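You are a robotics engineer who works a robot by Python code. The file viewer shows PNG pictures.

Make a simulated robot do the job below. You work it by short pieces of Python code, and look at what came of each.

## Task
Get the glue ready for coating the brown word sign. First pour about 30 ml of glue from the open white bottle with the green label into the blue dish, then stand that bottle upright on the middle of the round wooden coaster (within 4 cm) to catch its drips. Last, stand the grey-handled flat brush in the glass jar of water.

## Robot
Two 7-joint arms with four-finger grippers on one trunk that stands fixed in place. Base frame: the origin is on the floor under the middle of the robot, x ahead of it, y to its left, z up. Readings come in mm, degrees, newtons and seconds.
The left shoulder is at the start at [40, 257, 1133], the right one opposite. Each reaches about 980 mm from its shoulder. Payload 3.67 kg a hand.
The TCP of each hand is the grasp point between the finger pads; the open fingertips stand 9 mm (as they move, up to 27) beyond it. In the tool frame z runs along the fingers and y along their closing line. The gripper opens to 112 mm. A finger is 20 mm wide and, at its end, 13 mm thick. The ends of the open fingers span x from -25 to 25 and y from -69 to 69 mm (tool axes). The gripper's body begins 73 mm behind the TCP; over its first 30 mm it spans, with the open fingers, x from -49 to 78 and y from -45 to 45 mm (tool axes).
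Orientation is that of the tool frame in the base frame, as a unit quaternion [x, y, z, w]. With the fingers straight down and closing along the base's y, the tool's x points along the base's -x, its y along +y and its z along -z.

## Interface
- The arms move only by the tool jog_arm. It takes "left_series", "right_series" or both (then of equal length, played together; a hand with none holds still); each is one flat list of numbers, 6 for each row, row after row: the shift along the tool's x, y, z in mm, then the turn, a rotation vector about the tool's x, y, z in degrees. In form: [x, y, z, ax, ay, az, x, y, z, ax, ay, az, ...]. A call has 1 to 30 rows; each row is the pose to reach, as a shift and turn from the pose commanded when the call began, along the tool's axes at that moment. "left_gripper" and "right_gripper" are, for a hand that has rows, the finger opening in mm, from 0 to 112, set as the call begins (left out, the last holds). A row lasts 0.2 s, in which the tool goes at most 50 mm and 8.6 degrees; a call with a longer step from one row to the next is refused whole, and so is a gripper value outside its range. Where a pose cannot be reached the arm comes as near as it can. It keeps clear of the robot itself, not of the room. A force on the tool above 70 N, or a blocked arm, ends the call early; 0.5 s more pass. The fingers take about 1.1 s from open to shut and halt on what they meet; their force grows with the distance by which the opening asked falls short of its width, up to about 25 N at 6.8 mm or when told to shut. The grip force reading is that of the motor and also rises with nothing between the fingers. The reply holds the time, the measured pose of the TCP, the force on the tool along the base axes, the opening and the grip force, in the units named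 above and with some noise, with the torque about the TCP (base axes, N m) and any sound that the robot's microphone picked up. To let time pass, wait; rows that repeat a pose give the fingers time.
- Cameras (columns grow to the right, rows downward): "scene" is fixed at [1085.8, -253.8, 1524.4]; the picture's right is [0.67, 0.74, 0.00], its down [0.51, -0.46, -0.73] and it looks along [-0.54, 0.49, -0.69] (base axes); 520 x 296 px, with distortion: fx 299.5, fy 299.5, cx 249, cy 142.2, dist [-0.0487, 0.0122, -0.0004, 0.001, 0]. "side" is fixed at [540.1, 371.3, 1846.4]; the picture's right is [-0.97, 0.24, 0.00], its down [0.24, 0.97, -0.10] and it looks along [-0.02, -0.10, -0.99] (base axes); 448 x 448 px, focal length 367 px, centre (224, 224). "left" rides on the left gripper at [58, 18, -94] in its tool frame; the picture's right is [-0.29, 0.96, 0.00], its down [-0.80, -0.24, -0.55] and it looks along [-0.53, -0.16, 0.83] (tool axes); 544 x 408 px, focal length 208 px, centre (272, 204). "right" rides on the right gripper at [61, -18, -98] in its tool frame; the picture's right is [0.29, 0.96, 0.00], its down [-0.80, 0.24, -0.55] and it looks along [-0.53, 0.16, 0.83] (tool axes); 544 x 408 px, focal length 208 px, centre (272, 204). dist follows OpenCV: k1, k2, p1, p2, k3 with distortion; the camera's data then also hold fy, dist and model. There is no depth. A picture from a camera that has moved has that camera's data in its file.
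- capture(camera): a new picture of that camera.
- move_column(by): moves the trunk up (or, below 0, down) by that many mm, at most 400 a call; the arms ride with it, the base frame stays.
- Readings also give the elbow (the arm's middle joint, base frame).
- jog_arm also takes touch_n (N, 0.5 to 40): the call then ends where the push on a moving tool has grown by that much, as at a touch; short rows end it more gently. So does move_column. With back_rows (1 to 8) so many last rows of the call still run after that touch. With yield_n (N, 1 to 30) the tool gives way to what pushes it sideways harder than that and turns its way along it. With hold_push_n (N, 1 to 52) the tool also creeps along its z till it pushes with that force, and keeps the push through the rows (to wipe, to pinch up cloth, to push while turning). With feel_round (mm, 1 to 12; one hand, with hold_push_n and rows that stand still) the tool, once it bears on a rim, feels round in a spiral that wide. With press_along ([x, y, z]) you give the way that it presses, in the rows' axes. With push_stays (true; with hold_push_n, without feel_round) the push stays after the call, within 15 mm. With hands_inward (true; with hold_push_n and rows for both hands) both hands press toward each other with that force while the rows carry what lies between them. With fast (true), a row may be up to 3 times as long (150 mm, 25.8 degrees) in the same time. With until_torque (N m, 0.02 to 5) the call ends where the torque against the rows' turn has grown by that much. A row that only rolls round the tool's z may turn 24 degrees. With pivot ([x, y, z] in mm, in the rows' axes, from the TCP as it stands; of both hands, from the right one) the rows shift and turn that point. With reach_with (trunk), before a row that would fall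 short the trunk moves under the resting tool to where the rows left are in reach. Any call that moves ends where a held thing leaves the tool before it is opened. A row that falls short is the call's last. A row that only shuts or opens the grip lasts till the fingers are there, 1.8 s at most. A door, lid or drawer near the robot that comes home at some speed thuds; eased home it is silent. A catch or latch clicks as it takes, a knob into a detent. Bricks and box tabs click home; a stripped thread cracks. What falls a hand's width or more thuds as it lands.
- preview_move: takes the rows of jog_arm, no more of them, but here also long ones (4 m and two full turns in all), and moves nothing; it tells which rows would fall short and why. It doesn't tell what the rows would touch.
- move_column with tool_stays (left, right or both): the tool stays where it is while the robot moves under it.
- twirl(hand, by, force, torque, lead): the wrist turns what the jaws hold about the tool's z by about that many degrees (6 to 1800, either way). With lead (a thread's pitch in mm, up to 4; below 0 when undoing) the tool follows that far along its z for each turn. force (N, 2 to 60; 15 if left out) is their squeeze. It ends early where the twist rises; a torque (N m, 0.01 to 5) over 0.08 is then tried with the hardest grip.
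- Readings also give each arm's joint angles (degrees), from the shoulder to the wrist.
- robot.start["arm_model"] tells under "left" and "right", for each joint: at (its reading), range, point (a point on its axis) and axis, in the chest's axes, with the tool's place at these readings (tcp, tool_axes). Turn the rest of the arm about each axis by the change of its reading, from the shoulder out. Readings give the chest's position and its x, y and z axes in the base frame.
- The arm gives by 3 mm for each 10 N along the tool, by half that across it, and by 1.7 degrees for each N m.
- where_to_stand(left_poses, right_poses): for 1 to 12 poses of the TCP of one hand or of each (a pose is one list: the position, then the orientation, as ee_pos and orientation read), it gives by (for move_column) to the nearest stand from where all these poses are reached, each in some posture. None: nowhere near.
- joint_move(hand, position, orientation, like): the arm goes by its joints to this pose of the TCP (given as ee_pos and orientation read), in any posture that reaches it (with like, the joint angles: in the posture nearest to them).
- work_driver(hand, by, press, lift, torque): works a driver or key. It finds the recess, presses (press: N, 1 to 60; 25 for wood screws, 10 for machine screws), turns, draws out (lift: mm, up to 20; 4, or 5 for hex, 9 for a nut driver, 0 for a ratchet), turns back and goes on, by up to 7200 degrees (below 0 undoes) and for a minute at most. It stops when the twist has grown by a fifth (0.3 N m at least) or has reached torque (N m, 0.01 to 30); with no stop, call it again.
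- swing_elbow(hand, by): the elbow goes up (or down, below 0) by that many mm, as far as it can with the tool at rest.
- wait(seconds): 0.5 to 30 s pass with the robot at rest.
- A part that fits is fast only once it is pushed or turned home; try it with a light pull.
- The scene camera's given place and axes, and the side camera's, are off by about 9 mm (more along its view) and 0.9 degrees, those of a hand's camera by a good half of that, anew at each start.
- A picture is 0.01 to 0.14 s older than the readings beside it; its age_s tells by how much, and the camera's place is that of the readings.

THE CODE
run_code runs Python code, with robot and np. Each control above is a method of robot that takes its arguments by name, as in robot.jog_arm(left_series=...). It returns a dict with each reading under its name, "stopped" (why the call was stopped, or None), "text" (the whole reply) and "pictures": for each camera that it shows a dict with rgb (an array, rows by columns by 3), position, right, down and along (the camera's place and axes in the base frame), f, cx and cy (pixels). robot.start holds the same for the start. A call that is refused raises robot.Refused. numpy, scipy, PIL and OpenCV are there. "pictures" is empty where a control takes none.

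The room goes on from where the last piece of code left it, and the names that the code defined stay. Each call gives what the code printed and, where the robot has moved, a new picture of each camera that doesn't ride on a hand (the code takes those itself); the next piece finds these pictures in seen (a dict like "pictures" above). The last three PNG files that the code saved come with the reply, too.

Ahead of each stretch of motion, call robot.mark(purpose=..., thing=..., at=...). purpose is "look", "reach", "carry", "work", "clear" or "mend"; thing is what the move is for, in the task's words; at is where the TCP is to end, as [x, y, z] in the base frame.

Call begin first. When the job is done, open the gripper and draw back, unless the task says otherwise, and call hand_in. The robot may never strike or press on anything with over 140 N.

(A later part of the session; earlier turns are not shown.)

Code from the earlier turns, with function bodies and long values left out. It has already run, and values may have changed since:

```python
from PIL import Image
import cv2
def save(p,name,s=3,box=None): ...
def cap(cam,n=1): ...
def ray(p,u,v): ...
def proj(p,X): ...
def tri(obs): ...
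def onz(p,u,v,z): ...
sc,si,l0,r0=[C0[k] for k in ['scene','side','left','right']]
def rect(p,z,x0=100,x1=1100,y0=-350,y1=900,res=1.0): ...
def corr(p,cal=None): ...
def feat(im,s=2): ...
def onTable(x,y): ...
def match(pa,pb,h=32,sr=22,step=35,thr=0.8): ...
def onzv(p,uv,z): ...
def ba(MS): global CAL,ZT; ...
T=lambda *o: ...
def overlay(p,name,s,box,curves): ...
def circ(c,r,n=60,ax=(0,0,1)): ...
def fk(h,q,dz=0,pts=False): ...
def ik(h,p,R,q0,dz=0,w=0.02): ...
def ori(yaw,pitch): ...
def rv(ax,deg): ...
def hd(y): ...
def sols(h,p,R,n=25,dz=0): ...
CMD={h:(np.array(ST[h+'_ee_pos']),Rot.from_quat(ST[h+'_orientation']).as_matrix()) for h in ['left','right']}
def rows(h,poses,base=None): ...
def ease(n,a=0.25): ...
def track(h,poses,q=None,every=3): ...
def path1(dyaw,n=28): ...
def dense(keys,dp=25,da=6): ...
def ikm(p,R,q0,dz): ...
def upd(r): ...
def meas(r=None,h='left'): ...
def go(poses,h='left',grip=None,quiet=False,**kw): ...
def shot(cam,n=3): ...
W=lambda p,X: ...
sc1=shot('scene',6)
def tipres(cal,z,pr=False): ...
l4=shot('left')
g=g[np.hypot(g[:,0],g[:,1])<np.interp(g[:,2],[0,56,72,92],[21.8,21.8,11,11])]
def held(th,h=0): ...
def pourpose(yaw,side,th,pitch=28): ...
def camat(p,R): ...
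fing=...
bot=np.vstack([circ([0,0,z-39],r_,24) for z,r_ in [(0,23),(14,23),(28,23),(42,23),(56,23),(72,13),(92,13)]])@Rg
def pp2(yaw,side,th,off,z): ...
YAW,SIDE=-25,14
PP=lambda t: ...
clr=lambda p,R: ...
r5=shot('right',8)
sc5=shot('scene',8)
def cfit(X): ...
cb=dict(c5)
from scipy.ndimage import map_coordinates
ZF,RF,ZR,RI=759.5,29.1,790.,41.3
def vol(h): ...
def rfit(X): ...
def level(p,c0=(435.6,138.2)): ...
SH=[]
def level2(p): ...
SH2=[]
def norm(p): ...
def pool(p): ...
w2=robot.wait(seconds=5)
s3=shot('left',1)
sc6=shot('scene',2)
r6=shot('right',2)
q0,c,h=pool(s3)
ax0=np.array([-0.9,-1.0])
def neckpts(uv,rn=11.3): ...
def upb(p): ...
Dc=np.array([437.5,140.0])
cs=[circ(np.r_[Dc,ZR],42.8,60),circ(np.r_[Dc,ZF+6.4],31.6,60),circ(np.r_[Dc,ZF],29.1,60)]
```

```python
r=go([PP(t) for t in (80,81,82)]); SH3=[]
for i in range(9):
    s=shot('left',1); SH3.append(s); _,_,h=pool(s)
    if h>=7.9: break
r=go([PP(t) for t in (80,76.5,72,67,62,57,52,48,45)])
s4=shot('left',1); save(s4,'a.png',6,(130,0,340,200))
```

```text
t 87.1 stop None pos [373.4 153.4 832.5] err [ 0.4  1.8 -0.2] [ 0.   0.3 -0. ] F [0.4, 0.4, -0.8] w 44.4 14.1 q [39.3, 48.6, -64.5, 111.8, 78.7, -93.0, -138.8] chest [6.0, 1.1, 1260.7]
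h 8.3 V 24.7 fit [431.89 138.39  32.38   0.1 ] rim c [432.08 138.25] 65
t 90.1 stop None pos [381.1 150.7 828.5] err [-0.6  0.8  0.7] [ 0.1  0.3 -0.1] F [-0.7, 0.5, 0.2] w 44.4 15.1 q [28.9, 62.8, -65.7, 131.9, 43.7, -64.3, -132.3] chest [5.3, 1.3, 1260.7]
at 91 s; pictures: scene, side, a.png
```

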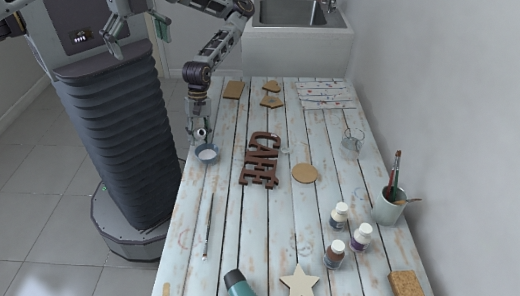

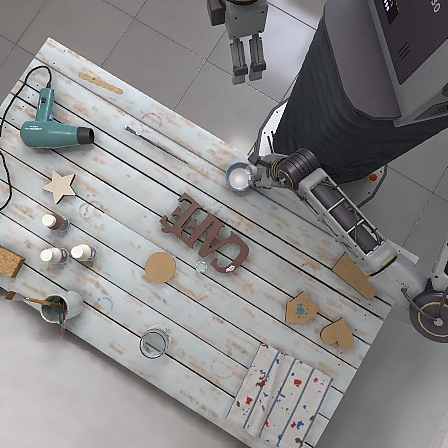

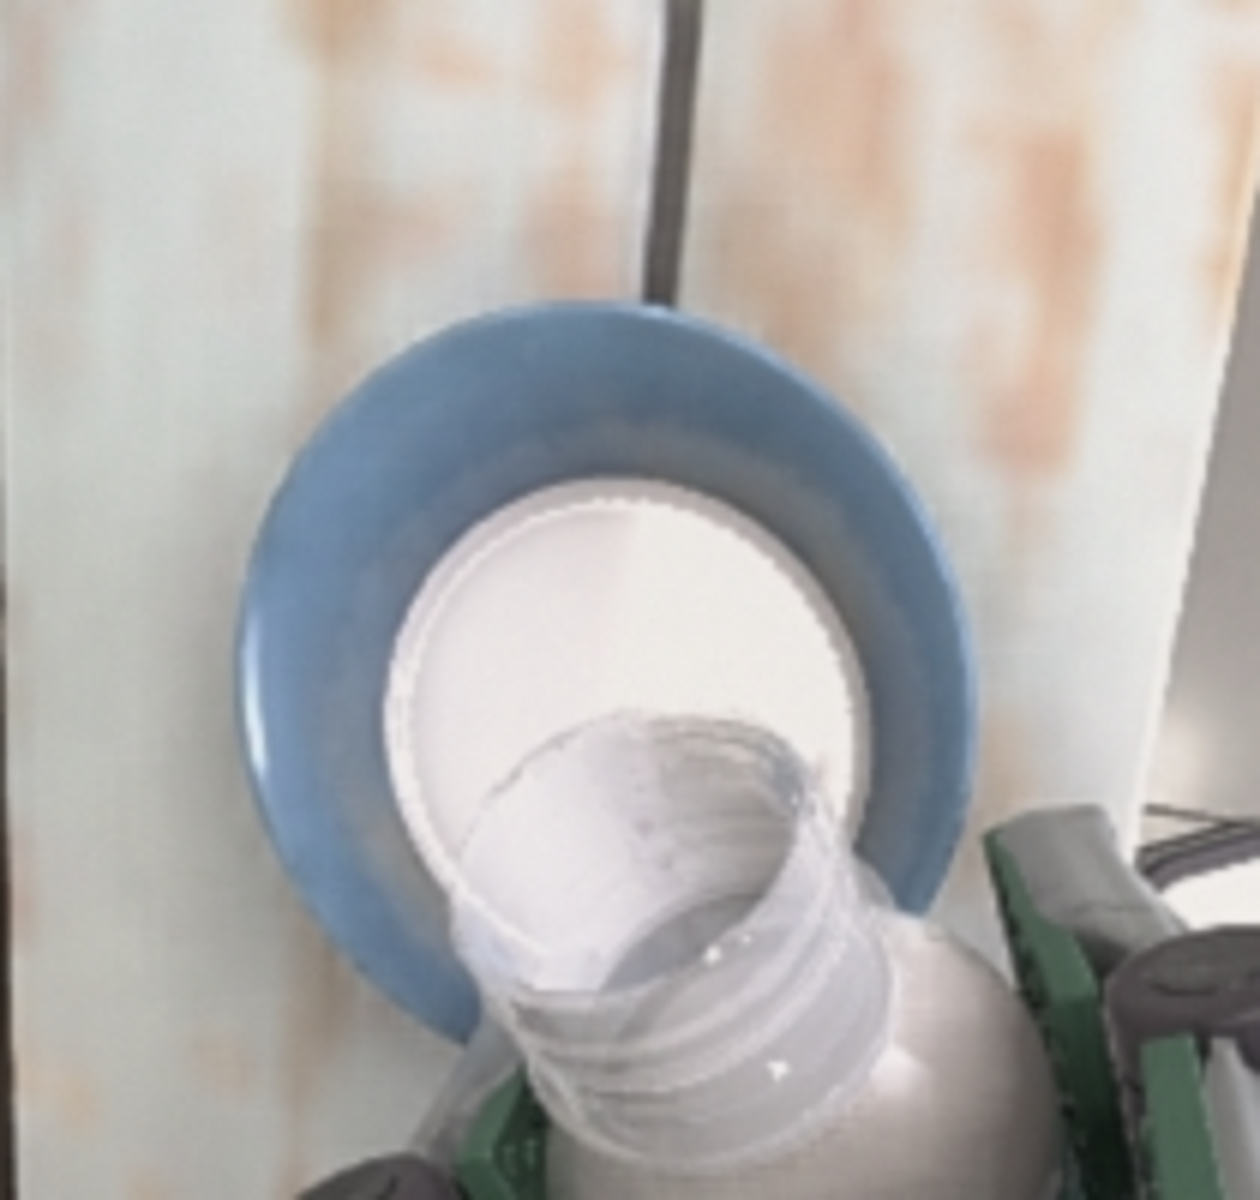

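```python
s5=shot('left',3); sc7=shot('scene',2); r7=shot('right',2)
pool(s4); q0,c,h=pool(s5)
_=overlay(q0,'a.png',8,(150,30,310,190),[circ(np.r_[c,ZR],42.8,120),circ(np.r_[c,ZF],RF,60),circ(np.r_[c,ZF+9.9],33.05,120)])
save(SH3[0],'b.png',6,(90,0,310,200))
cs=[circ(np.r_[Dc,ZR],42.8,60),circ(np.r_[Dc,ZF+9.9],33.05,60),circ(np.r_[Dc,ZF],29.1,60)]
Image.fromarray(np.hstack([overlay(sc7,None,24,(190,137,224,171),cs),overlay(sc6,None,24,(190,137,224,171),cs)])).save('c.png')
```

```text
h 8.3 V 24.7 fit [434.33 140.74  33.09   0.35] rim c [435.27 140.38] 90
h 8.3 V 24.7 fit [434.92 140.54  32.66   0.19] rim c [435.26 140.31] 90
at 98 s; pictures: a.png, b.png, c.png
```

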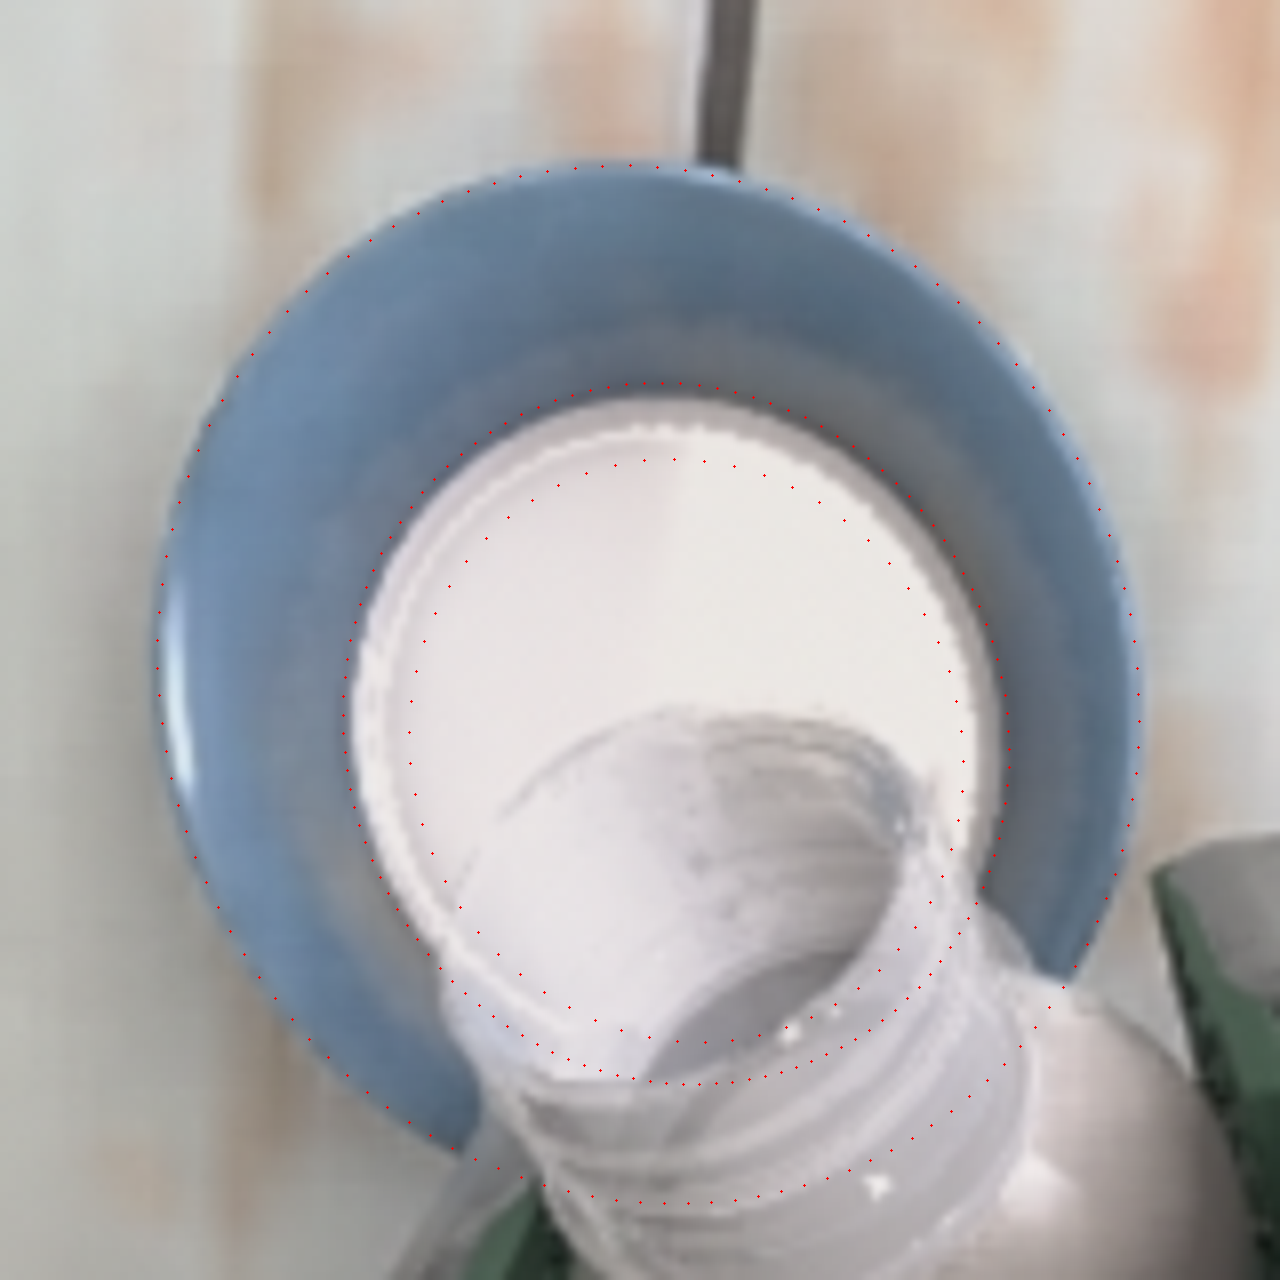

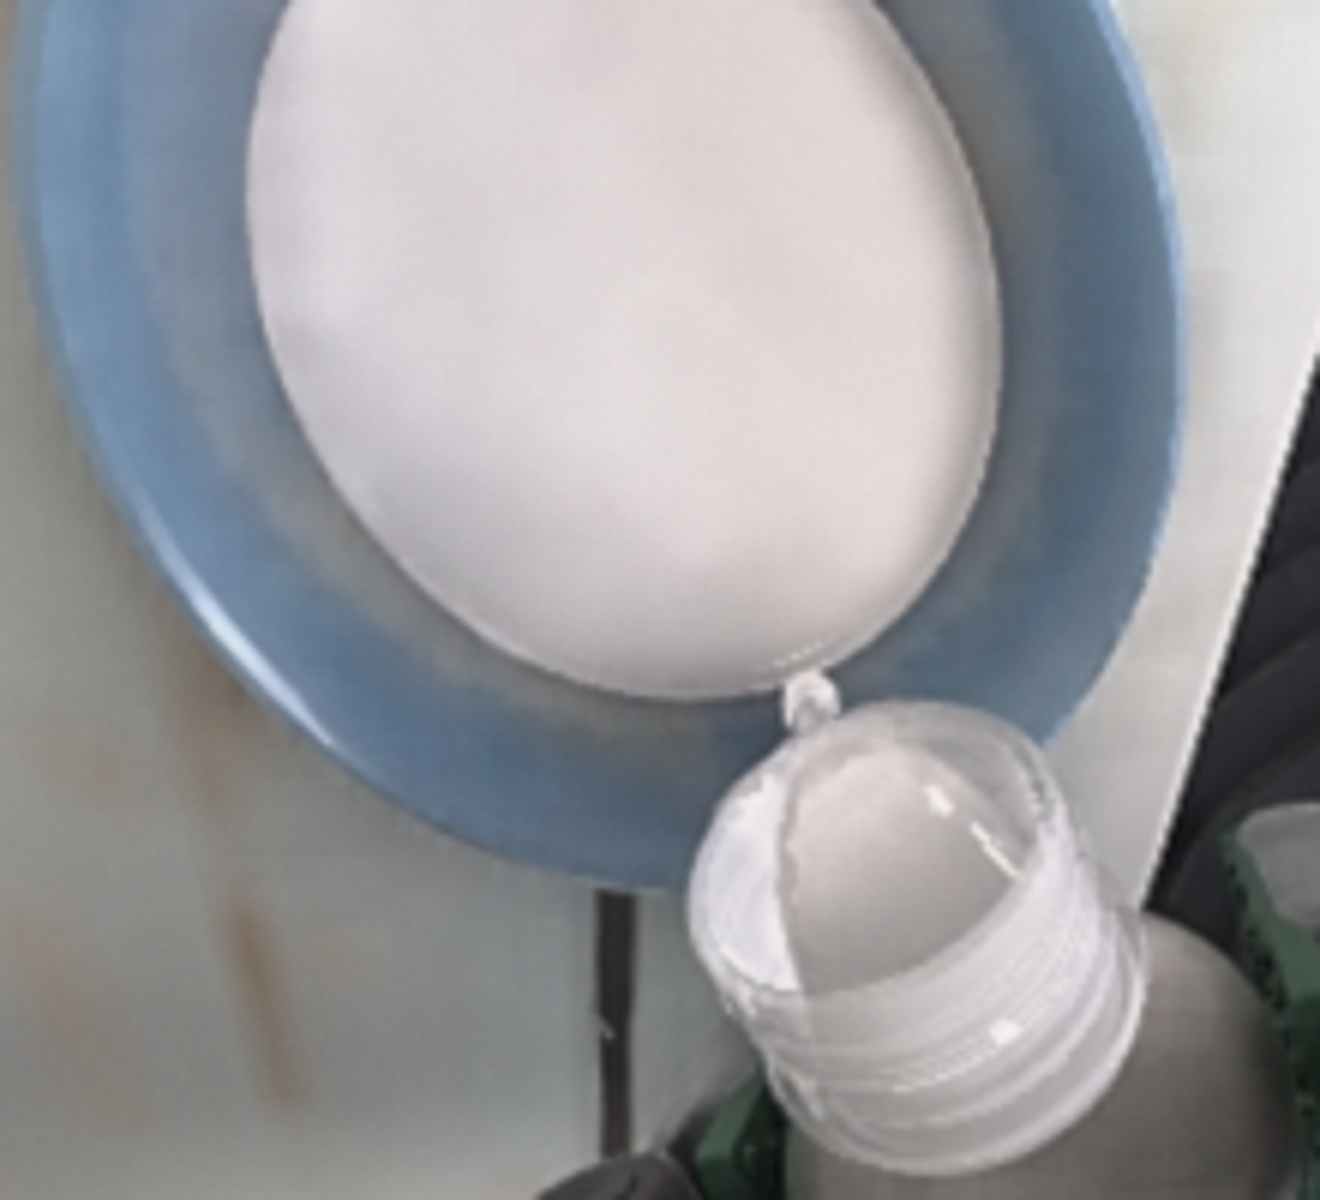

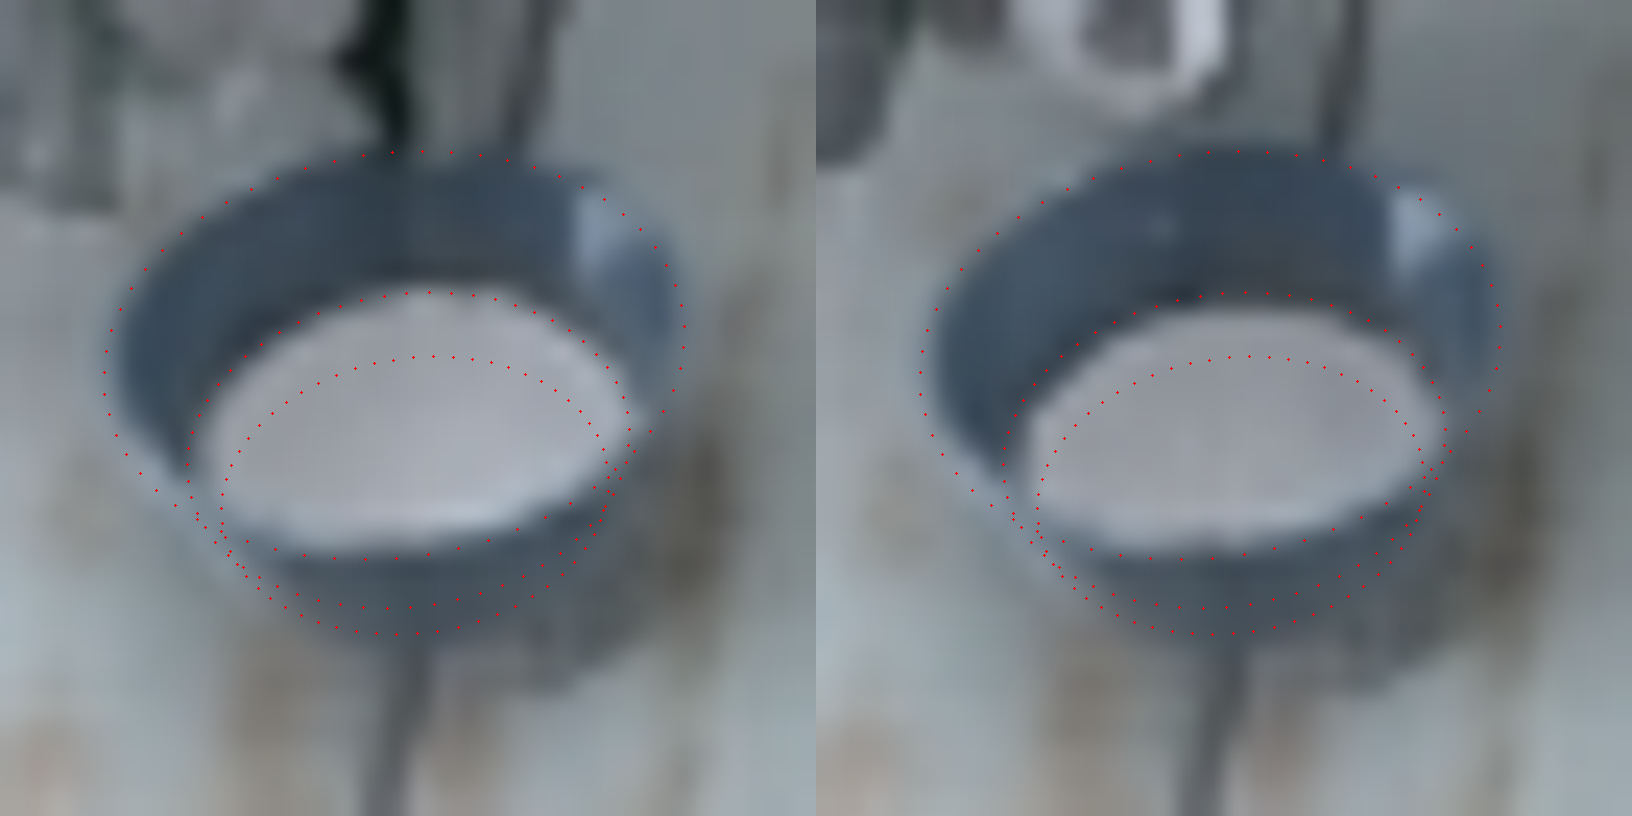

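```python
robot.mark(purpose='work',thing='pour about 30 ml of glue into the blue dish',at=PP(83)[0].tolist())
r=go([PP(t) for t in (48,53,59,65,71,76,79.5,82,83)]); SH4=[]
for i in range(10):
    s=shot('left',1); SH4.append(s); _,_,h=pool(s)
    if h>=10.0: break
r=go([PP(t) for t in (81,77.5,73,69,66,64)])
s6=shot('left',1); pool(s6); save(s6,'a.png',6,(110,0,330,200))
```

```text
t 100.6 stop None pos [373.1 150.9 833. ] err [ 0.1 -0.7  0.5] [ 0.  -0.  -0.1] F [0.3, 0.0, -1.7] w 44.4 14.5 q [39.4, 48.1, -64.6, 111.2, 78.9, -93.5, -138.8] chest [5.1, 1.0, 1260.7]
h 8.7 V 26.0 fit [433.27 139.38  32.45   0.1 ] rim c [433.57 139.25] 65
h 8.9 V 26.7 fit [433.36 139.29  32.52   0.11] rim c [433.69 139.18] 65
h 9.1 V 27.4 fit [433.39 139.32  32.59   0.09] rim c [433.75 139.2 ] 65
h 9.1 V 27.4 fit [433.3  139.38  32.63   0.09] rim c [433.65 139.28] 65
h 9.3 V 28.0 fit [433.35 139.4   32.67   0.1 ] rim c [433.63 139.27] 65
h 9.4 V 28.4 fit [433.38 139.4   32.73   0.09] rim c [433.65 139.26] 65
h 9.5 V 28.7 fit [433.38 139.3   32.77   0.09] rim c [433.68 139.15] 65
h 9.6 V 29.1 fit [433.33 139.42  32.76   0.08] rim c [433.75 139.21] 65
h 9.6 V 29.1 fit [433.34 139.43  32.8    0.09] rim c [433.69 139.23] 65
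h 9.7 V 29.4 fit [433.34 139.44  32.83   0.09] rim c [433.72 139.21] 65
t 107.9 stop None pos [374.3 151.  831.8] err [-0.3 -0.3  1.7] [-0.1 -0.1 -0.1] F [0.0, 0.5, -0.4] w 44.4 14.0 q [34.8, 56.4, -64.3, 123.8, 64.1, -79.1, -137.2] chest [4.6, 1.3, 1260.7]
h 9.3 V 28.0 fit [433.82 139.31  32.81   0.09] rim c [433.8  139.19] 90
at 109 s; pictures: scene, side, a.png
```

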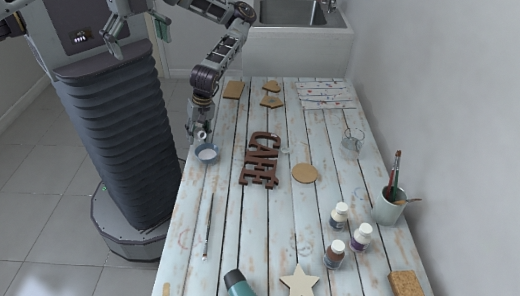

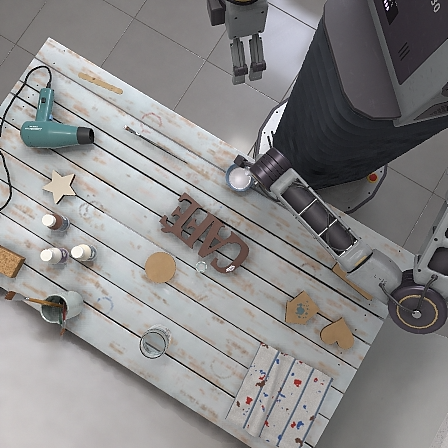

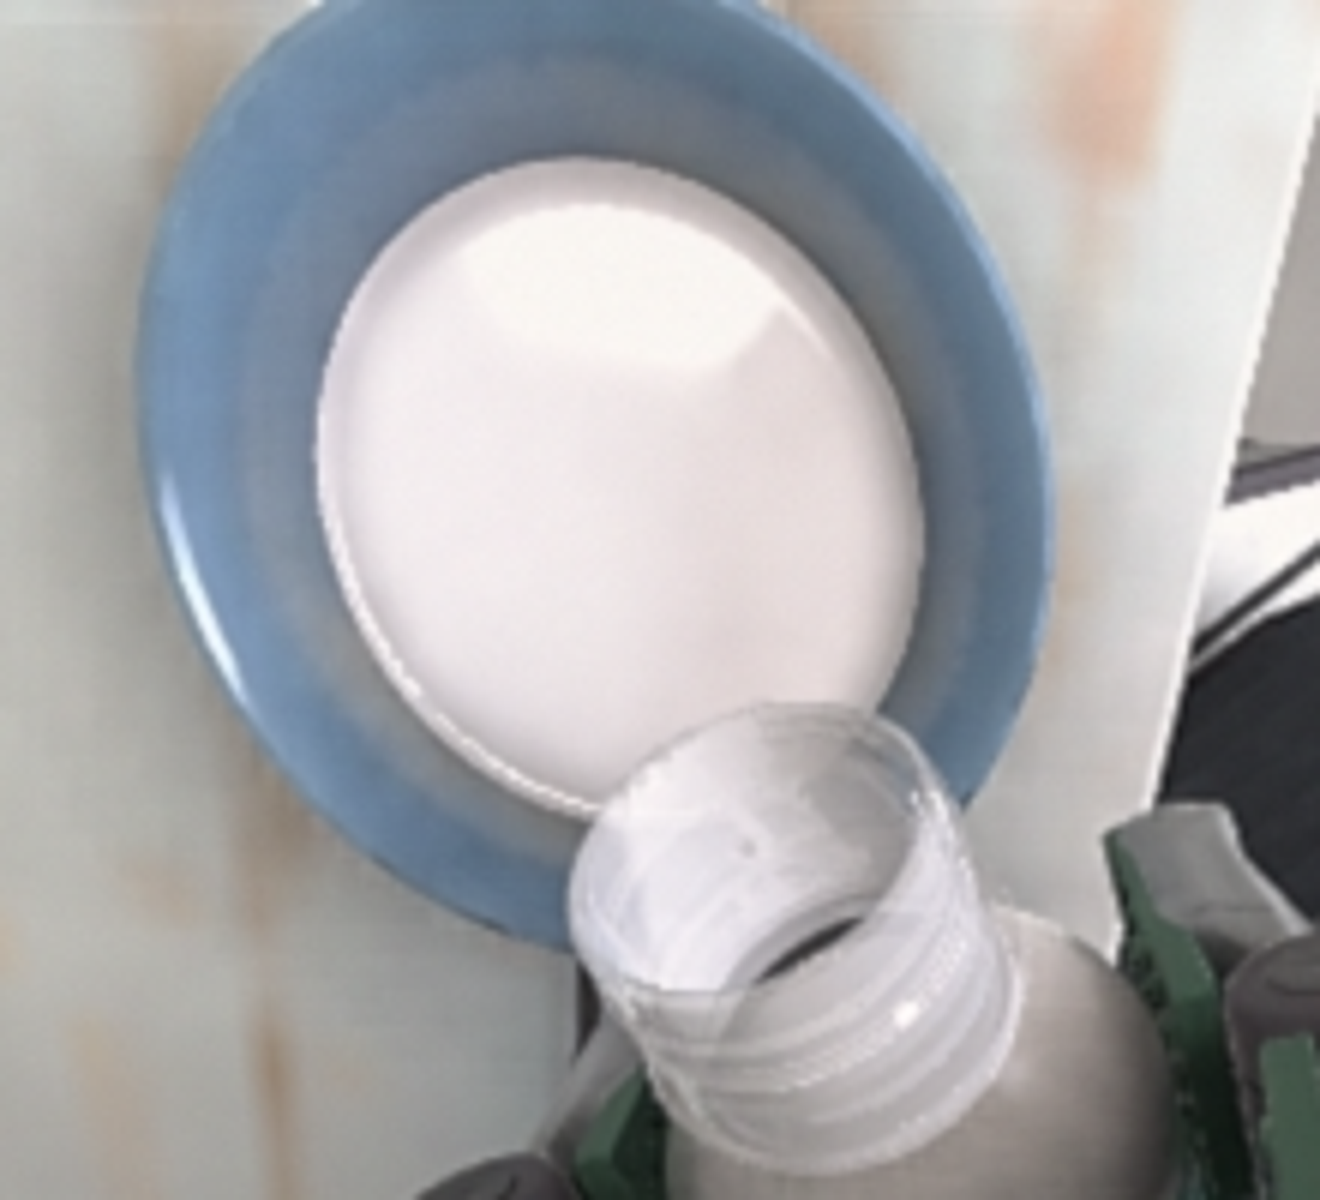

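```python
sc8=dict(seen['scene'],name='scene'); si8=dict(seen['side'],name='side')
def wallprof(p,az0,span=45,c=Dc):
    q=corr(p); hs=np.arange(-10,42,.25); im=(p['rgb'][...,0]/255.)**2.2; o=[]
    for a in np.arange(az0-span,az0+span,1.):
        X=np.r_[c,0]+(RF+0.4*hs)[:,None]*hd(a)+(ZF+hs)[:,None]*[0,0,1]
        o.append(map_coordinates(im,(proj(q,X)-.5)[:,::-1].T,order=3))
    return hs,np.mean(o,0)
for nm,p in (('empty sc',sc),('empty sc1',sc1),('first',sc7),('now',sc8),('empty side',si),('now side',si8),('empty l0',l0),('empty r5',r5),('first r7',r7)):
    d=np.r_[Dc,0]-corr(p)['position']; hs,v=wallprof(p,np.degrees(np.arctan2(d[1],d[0])))
    out=[]
    for vv in (v,v**(1/2.2)):
        gr=-np.gradient(vv); m=(hs>-7)&(hs<18); i=np.argmax(gr*m); w=np.clip(gr-gr[i]*.4,0,None)*(abs(hs-hs[i])<6)
        g2=np.gradient(vv)*(hs>22); j=g2.argmax(); w2_=np.clip(g2-g2[j]*.4,0,None)
        out.append((((w*hs).sum()/w.sum()).round(1),((w2_*hs).sum()/w2_.sum()).round(1)))
    print(nm,np.array(out).tolist())
```

```text
empty sc [[-0.6, 32.4], [-0.4, 31.9]]
empty sc1 [[-0.4, 32.4], [-0.3, 31.9]]
first [[9.2, 32.1], [10.2, 31.7]]
now [[10.5, 31.8], [11.2, 31.4]]
empty side [[-1.6, 32.5], [-1.0, 31.4]]
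now side [[8.0, 31.9], [8.9, 31.4]]
empty l0 [[0.7, 33.6], [1.0, 33.1]]
empty r5 [[-0.7, 33.6], [-0.7, 33.4]]
first r7 [[11.6, 32.0], [11.9, 32.0]]
at 109 s; pictures: none, as the robot has not moved
```

```python
K=np.array([724.8,339.3,812.]); Rk=ori(8,28)
ps=[PP(t) for t in (62,57,51)]
p0=ps[-1][0]; c1=p0+[25,0,105]; c2=K+[-20,-15,75]; n=20
t=np.linspace(0,1,400); v=np.minimum(np.minimum(1,0.3+t/0.4),(1-t)/0.35+0.08); s_=np.cumsum(v); s_=(s_-s_[0])/(s_[-1]-s_[0])
for i in range(1,n+1):
    s=np.interp(i/n,t,s_); p=(1-s)**3*p0+3*s*(1-s)**2*c1+3*s*s*(1-s)*c2+s**3*K
    th=51*max(0,1-i/12)**1.4; yaw=YAW+(8-YAW)*np.clip((s-.1)/.85,0,1)
    ps.append((p,rv(np.cross([0,0,1],hd(yaw+SIDE)),th)@ori(yaw,28)))
cl=[round(clr(*a)) for a in ps]; print(cl,[round((p+np.vstack([fing,bot])@R.T)[:,2].min()) for p,R in ps])
pv=robot.preview_move(left_series=rows('left',ps))['text']; print(pv)
if 'every row' in pv and min(cl)>=8:
    robot.mark(purpose='carry',thing='glue bottle to the round wooden coaster',at=[724.8,339.3,799])
    r=go(ps); l7=shot('left',2); l7['tcp']=meas()
    _=overlay(l7,'a.png',2.5,(0,0,544,408),[circ([724.8,339.3,760],44,120)])
```

```text
[9, 10, 11, 19, 20, 21, 31, 41, 49, 58, 71, 91, 111, 126, 147, 170, 192, 209, 220, 228, 231, 233, 234] [791, 788, 785, 791, 799, 809, 819, 829, 837, 843, 846, 847, 845, 840, 834, 824, 814, 803, 794, 786, 779, 775, 773]
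every row is in reach
t 118.5 stop None pos [723.9 341.9 812.3] err [-0.9  2.6  0.3] [-0.1  0.2 -0.1] F [-0.3, 0.1, -1.1] w 44.4 13.8 q [29.7, 45.7, -53.6, 85.3, -10.9, -38.4, -101.8] chest [4.7, 0.4, 1261.1]
at 118 s; pictures: scene, side, a.png
```

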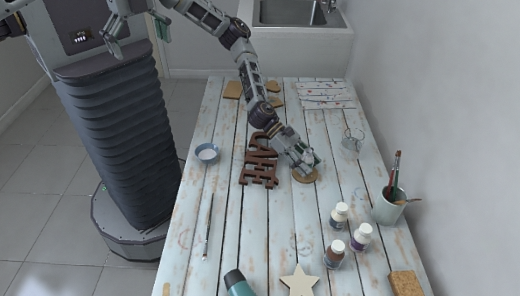

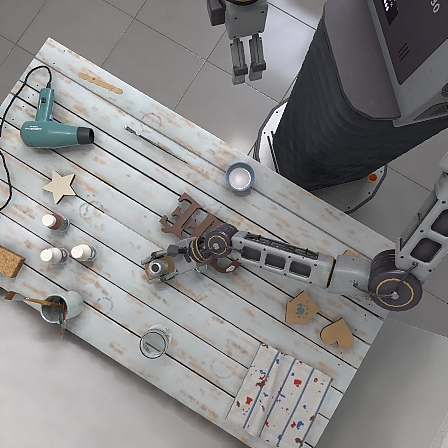

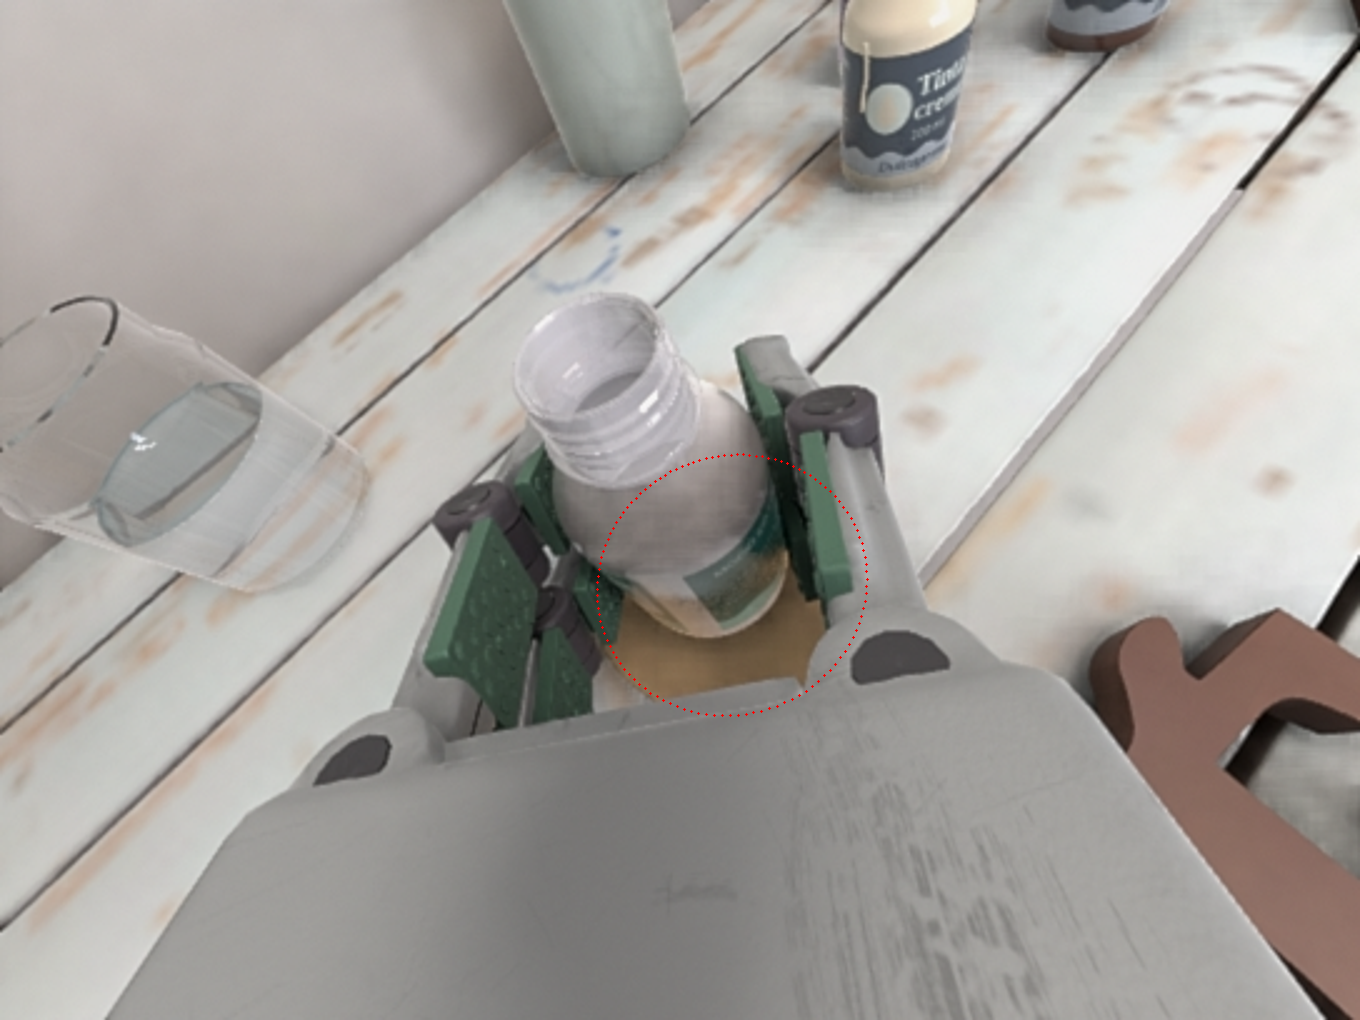

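```python
r=go([(K+[0.5,-1.5,0]*np.array(min(1,i/3))-[0,0,2.2*i],Rk) for i in range(1,10)],touch_n=2.5); print(r['text'][:600])
```

```text
t 120.3 stop stopped in row 7 (left hand): the force on the tool changed by as much as was asked; the commanded pose now lies on the row's line, as far along as the tool got pos [725.7 339.5 800.9] err [0.4 1.7 8.7] [-0.   0.3 -0.4] F [-0.3, -0.3, -0.3] w 44.4 13.8 q [29.4, 44.5, -53.7, 83.6, -12.4, -37.7, -100.9] chest [4.6, 0.3, 1261.1]
t: 120.3
left_ee_pos: [725.7, 339.5, 800.9]
left_orientation: [0.857, 0.057, 0.512, -0.034]
left_force: [-0.3, -0.3, -0.3]
left_ft_torque: [0.02, 0.01, 0.01]
left_gripper_width: 44.4
left_grip_force: 13.8
left_joint angles: [29.4, 44.5, -53.7, 83.6, -12.4, -37.7, -100.9]
left_elbow: [189.1, 481.8, 1035.6]
right_ee_pos: [429.8, 8.4, 1235.5]
right_orientation: [-0.001, 1.0, -0.001, -0.001]
right_force: [-0.4, 0.5, 1.2]
right_ft_torque: [-0.03, -0.02, -0.05]
right_gripper_width: 112.0
right_grip_force: 0.0
right_joint angles: [102.7, 24.2, -75.1, 105.9, -72.9, 105.8, -94.6]
right_elbow: [364.8, -
at 120 s; pictures: scene, side
```

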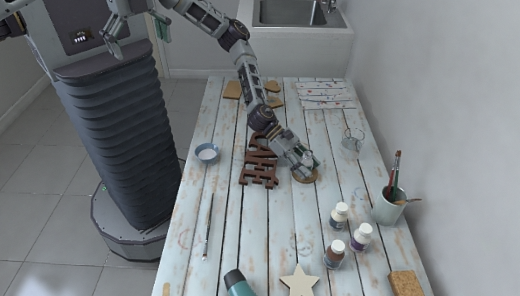

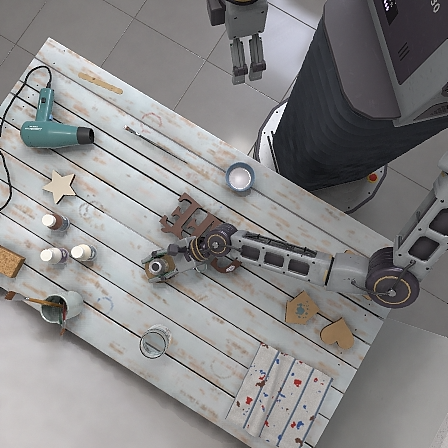

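```python
CMD['left']=(np.array([725.5,338.6,800.7]),Rk)
En=T((sc,640/3,579/3),(si,110+622/8,105+467/8),(r0,185+693/8,160+125/8))[0]; Tp=T((sc,613/3,779/3),(si,373/3,380/3),(r0,492/2.5,529/2.5))[0]
print(En,Tp,np.linalg.norm(En-Tp)); by=np.degrees(np.arctan2(*(En-Tp)[1::-1])); G=Tp+162*hd(by); print(by,G)
p0=CMD['left'][0]; pe=np.r_[G[:2],835.]; c1=p0-135*hd(8)+[0,0,100]; c2=pe+[0,60,130]; ps=[]; n=27
for i,s in enumerate(ease(n,0.3)):
    p=(1-s)**3*p0+3*s*(1-s)**2*c1+3*s*s*(1-s)*c2+s**3*pe
    k=0 if i<4 else ease(n-4,0.2)[i-4]
    ps.append((p,ori(8+(by-8)*k,28+62*k)))
print([p.round().tolist() for p,R in ps[::3]])
pv=robot.preview_move(left_series=rows('left',ps+[(np.r_[G[:2],780],ori(by,90))]))['text']; print(pv)
if 'every row' in pv:
    robot.mark(purpose='clear',thing='glue bottle on the coaster',at=p0.tolist())
    r=go([CMD['left']],grip=76)
    robot.mark(purpose='reach',thing='grey-handled flat brush',at=np.r_[G[:2],784].tolist())
    r=go(ps); l8=shot('left',3); l8['tcp']=meas()
    _=overlay(l8,'a.png',2.5,(0,0,544,408),[np.linspace(Tp,En,23)])
```

```text
[579.6  57.3 761.4] [739.4 -99.4 758.7] 223.82631659391615
135.56117294451556 [623.73226215  14.02387059 758.7       ]
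[[722.0, 338.0, 803.0], [700.0, 332.0, 821.0], [667.0, 308.0, 851.0], [640.0, 261.0, 882.0], [626.0, 202.0, 902.0], [621.0, 139.0, 908.0], [621.0, 80.0, 896.0], [623.0, 37.0, 868.0], [624.0, 18.0, 843.0]]
every row is in reach
t 121.0 stop None pos [724.6 340.3 801.5] err [-0.9  1.7  0.8] [-0.   0.2 -0.2] F [0.2, 0.3, -0.9] w 76.1 0.1 q [29.4, 44.6, -53.7, 83.7, -12.3, -37.7, -100.9] chest [4.6, 0.2, 1261.1]
t 127.6 stop None pos [623.5  13.2 835.5] err [-0.2 -0.8  0.5] [0.2 0.2 0. ] F [-0.8, 0.6, 0.2] w 76.1 0.1 q [42.6, 2.0, -42.1, 68.2, 28.3, -100.1, -6.2] chest [6.3, 0.2, 1260.8]
at 128 s; pictures: scene, side, a.png
```

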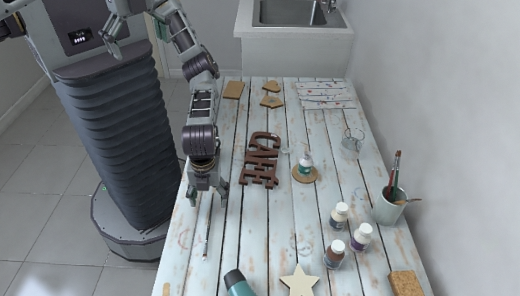

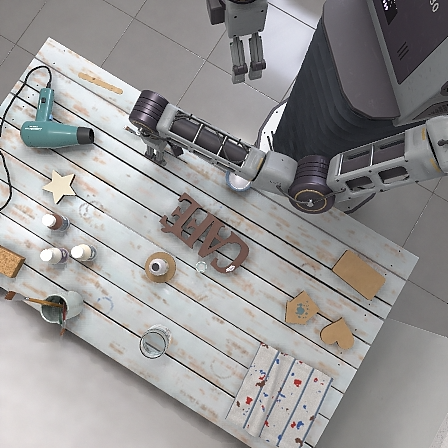

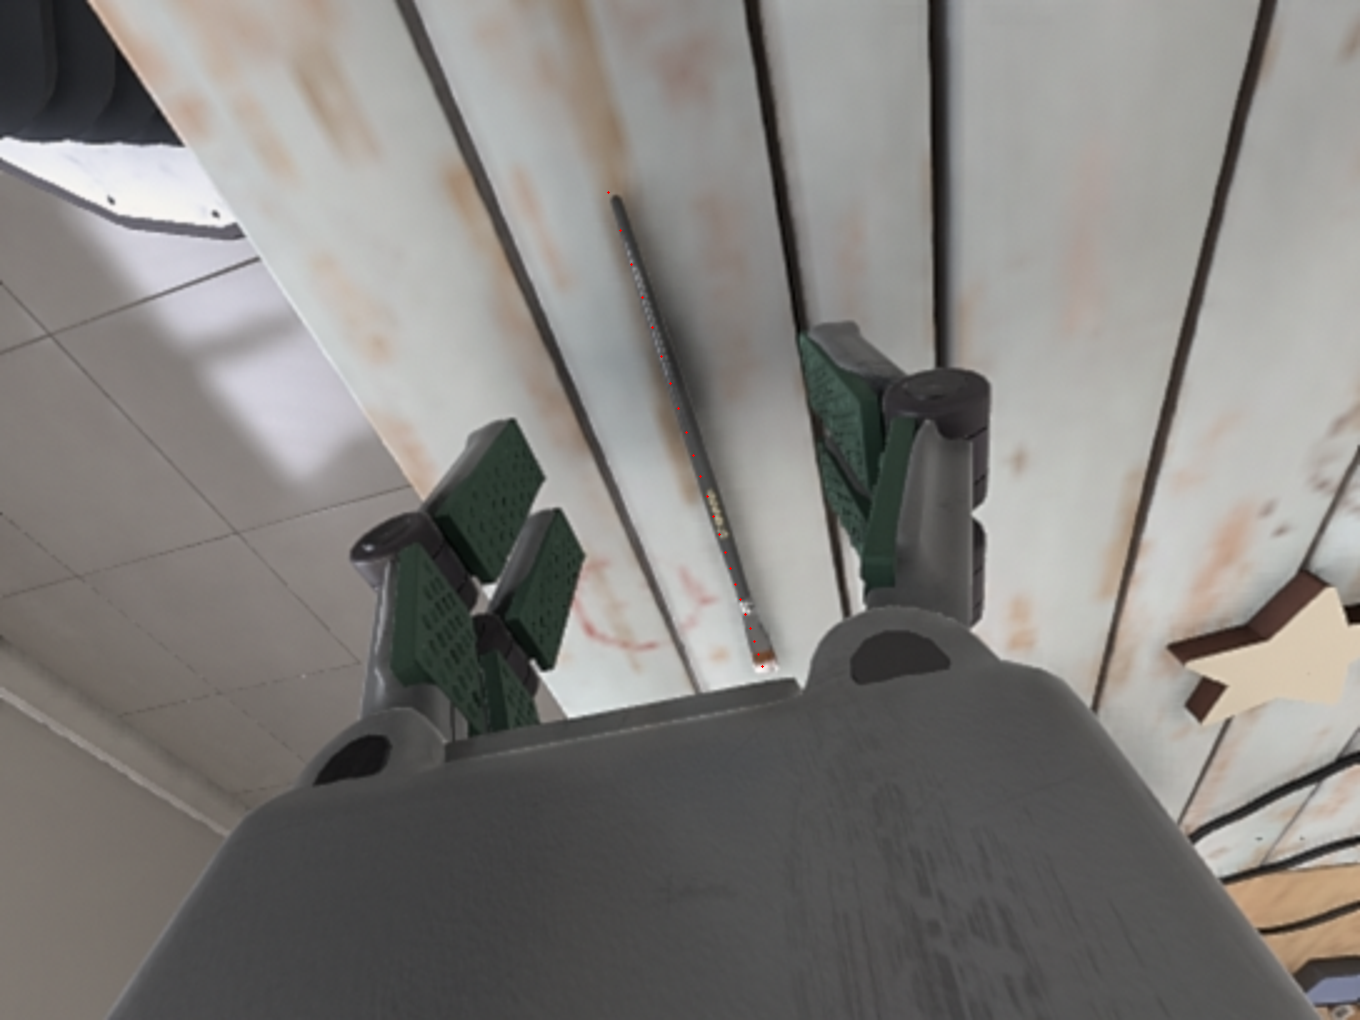

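```python
X=onzv(corr(l8),np.array([(615,195),(667,365),(716,515),(746,607),(767,670)])/2.5,760.); print(X.round(1))
d=X[0]-X[3]; by=np.degrees(np.arctan2(d[1],d[0])); G=X[0]-62*hd(by); Rbr=ori(by,90); print(by,G)
print('cam in tool',l8['tcp'][1].T@(l8['position']-l8['tcp'][0]))
p0=CMD['left'][0]; g1=np.r_[G[:2],792.]
r=go([(p0+(g1-p0)*s,Rbr) for s in ease(5,0.4)],grip=24)
r=go([(g1-[0,0,1.8*i],Rbr) for i in range(1,9)],touch_n=3); print(r['left_force'])
l9=shot('left',3); l9['tcp']=meas(); save(l9,'a.png',2.5)
```

```text
[[581.4  57.6 760. ]
 [619.1  19.6 760. ]
 [667.3 -27.1 760. ]
 [707.3 -66.  760. ]
 [741.8 -99.2 760. ]]
135.51204688384564 [625.66351417  14.14757935 760.        ]
cam in tool [ 58.71132127  18.80480924 -94.83279973]
t 128.8 stop None pos [625.5  16.6 793.6] err [-0.2  2.5  1.6] [0.2 0.3 0.1] F [0.5, -0.5, -0.4] w 24.5 0.0 q [41.6, 1.2, -42.9, 63.1, 27.4, -94.9, -7.6] chest [6.3, 0.3, 1260.8]
t 130.3 stop stopped in row 5 (left hand): the force on the tool changed by as much as was asked; the commanded pose now lies on the row's line, as far along as the tool got pos [627.2  13.5 786.7] err [ 1.5 -0.6  9.1] [0.2 0.3 0.1] F [-0.4, 0.8, 1.3] w 23.9 0.1 q [41.6, 0.9, -43.0, 62.0, 27.2, -94.0, -7.8] chest [6.4, 0.2, 1260.8]
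[-0.4, 0.8, 1.3]
at 130 s; pictures: scene, side, a.png
```

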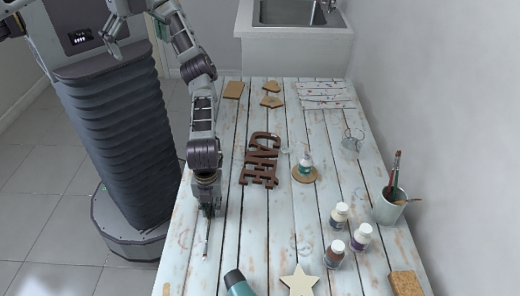

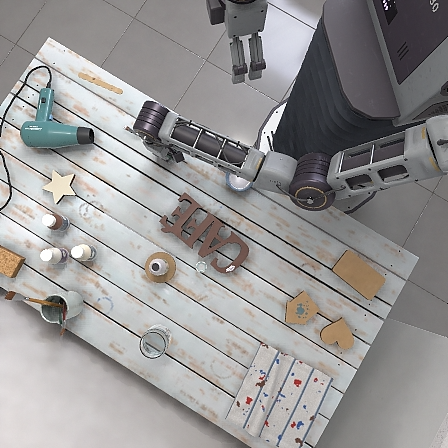

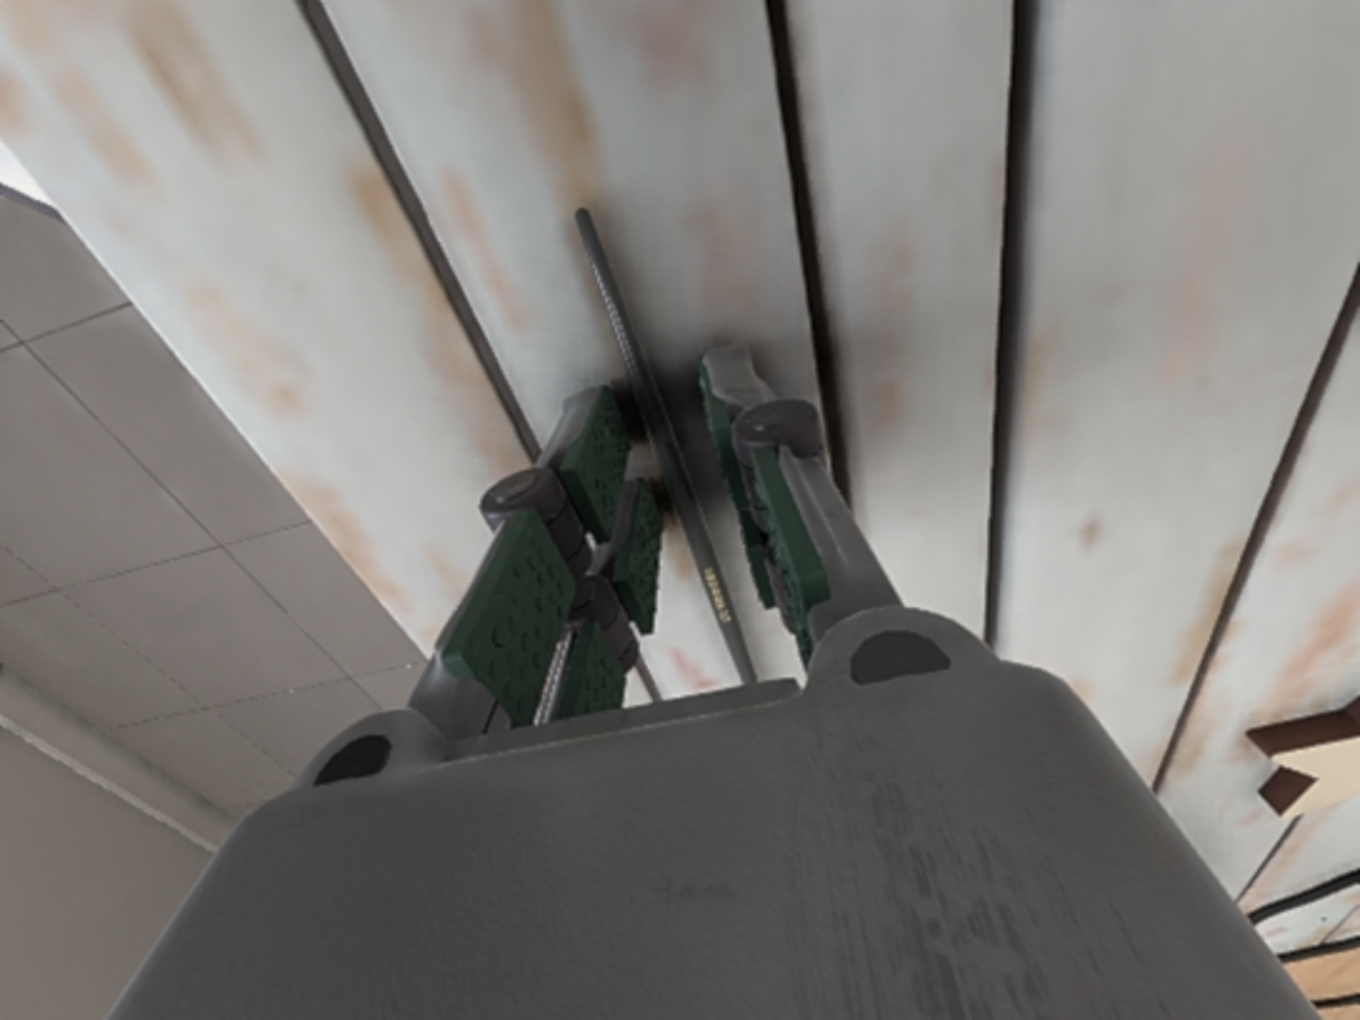

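```python
CMD['left']=(np.r_[G[:2],786.0],Rbr)
r=go([CMD['left']],grip=0); print(r.get('left_mean force'))
l10=shot('left',3); l10['tcp']=meas(); save(l10,'a.png',2.5)
print('jar top',T((sc,354.7,134.4),(si,152.9,345.4),(l0,866/2.5,583/2.5),(l4,805/2,220/2)))
ruv=np.array([(731,228),(750,192),(810,174),(860,188),(878,220),(862,248),(800,266),(750,255)])/2
for z in (848,851): print(z,cfit(onzv(corr(l4),ruv,z)))
J=np.array([773.3,533.5]); cs=[circ(np.r_[J,z],r_,80) for z,r_ in [(758,35),(835,38),(850,35)]]
Image.fromarray(np.hstack([overlay(l4,None,7,(340,75,450,200),cs),overlay(l7,None,7,(0,115,155,240),cs)])).save('b.png')
```

```text
t 131.1 stop None pos [625.3  13.3 787.4] err [-0.4 -0.8  1.4] [0.2 0.3 0.1] F [-0.1, 0.0, 0.4] w 7.5 25.3 q [41.6, 0.8, -43.0, 62.0, 27.2, -94.1, -7.7] chest [6.2, 0.2, 1260.8]
[-0.06, 0.08, 0.14]
jar top (array([773.3, 533.4, 850. ]), [array([-0.4,  0.1]), array([ 0.1, -0.5]), array([0.5, 0.3]), array([-1.3, -0.5])])
848 [776.34 533.03  33.82   0.37]
851 [773.13 534.37  33.26   0.37]
at 131 s; pictures: scene, side, a.png, b.png
```

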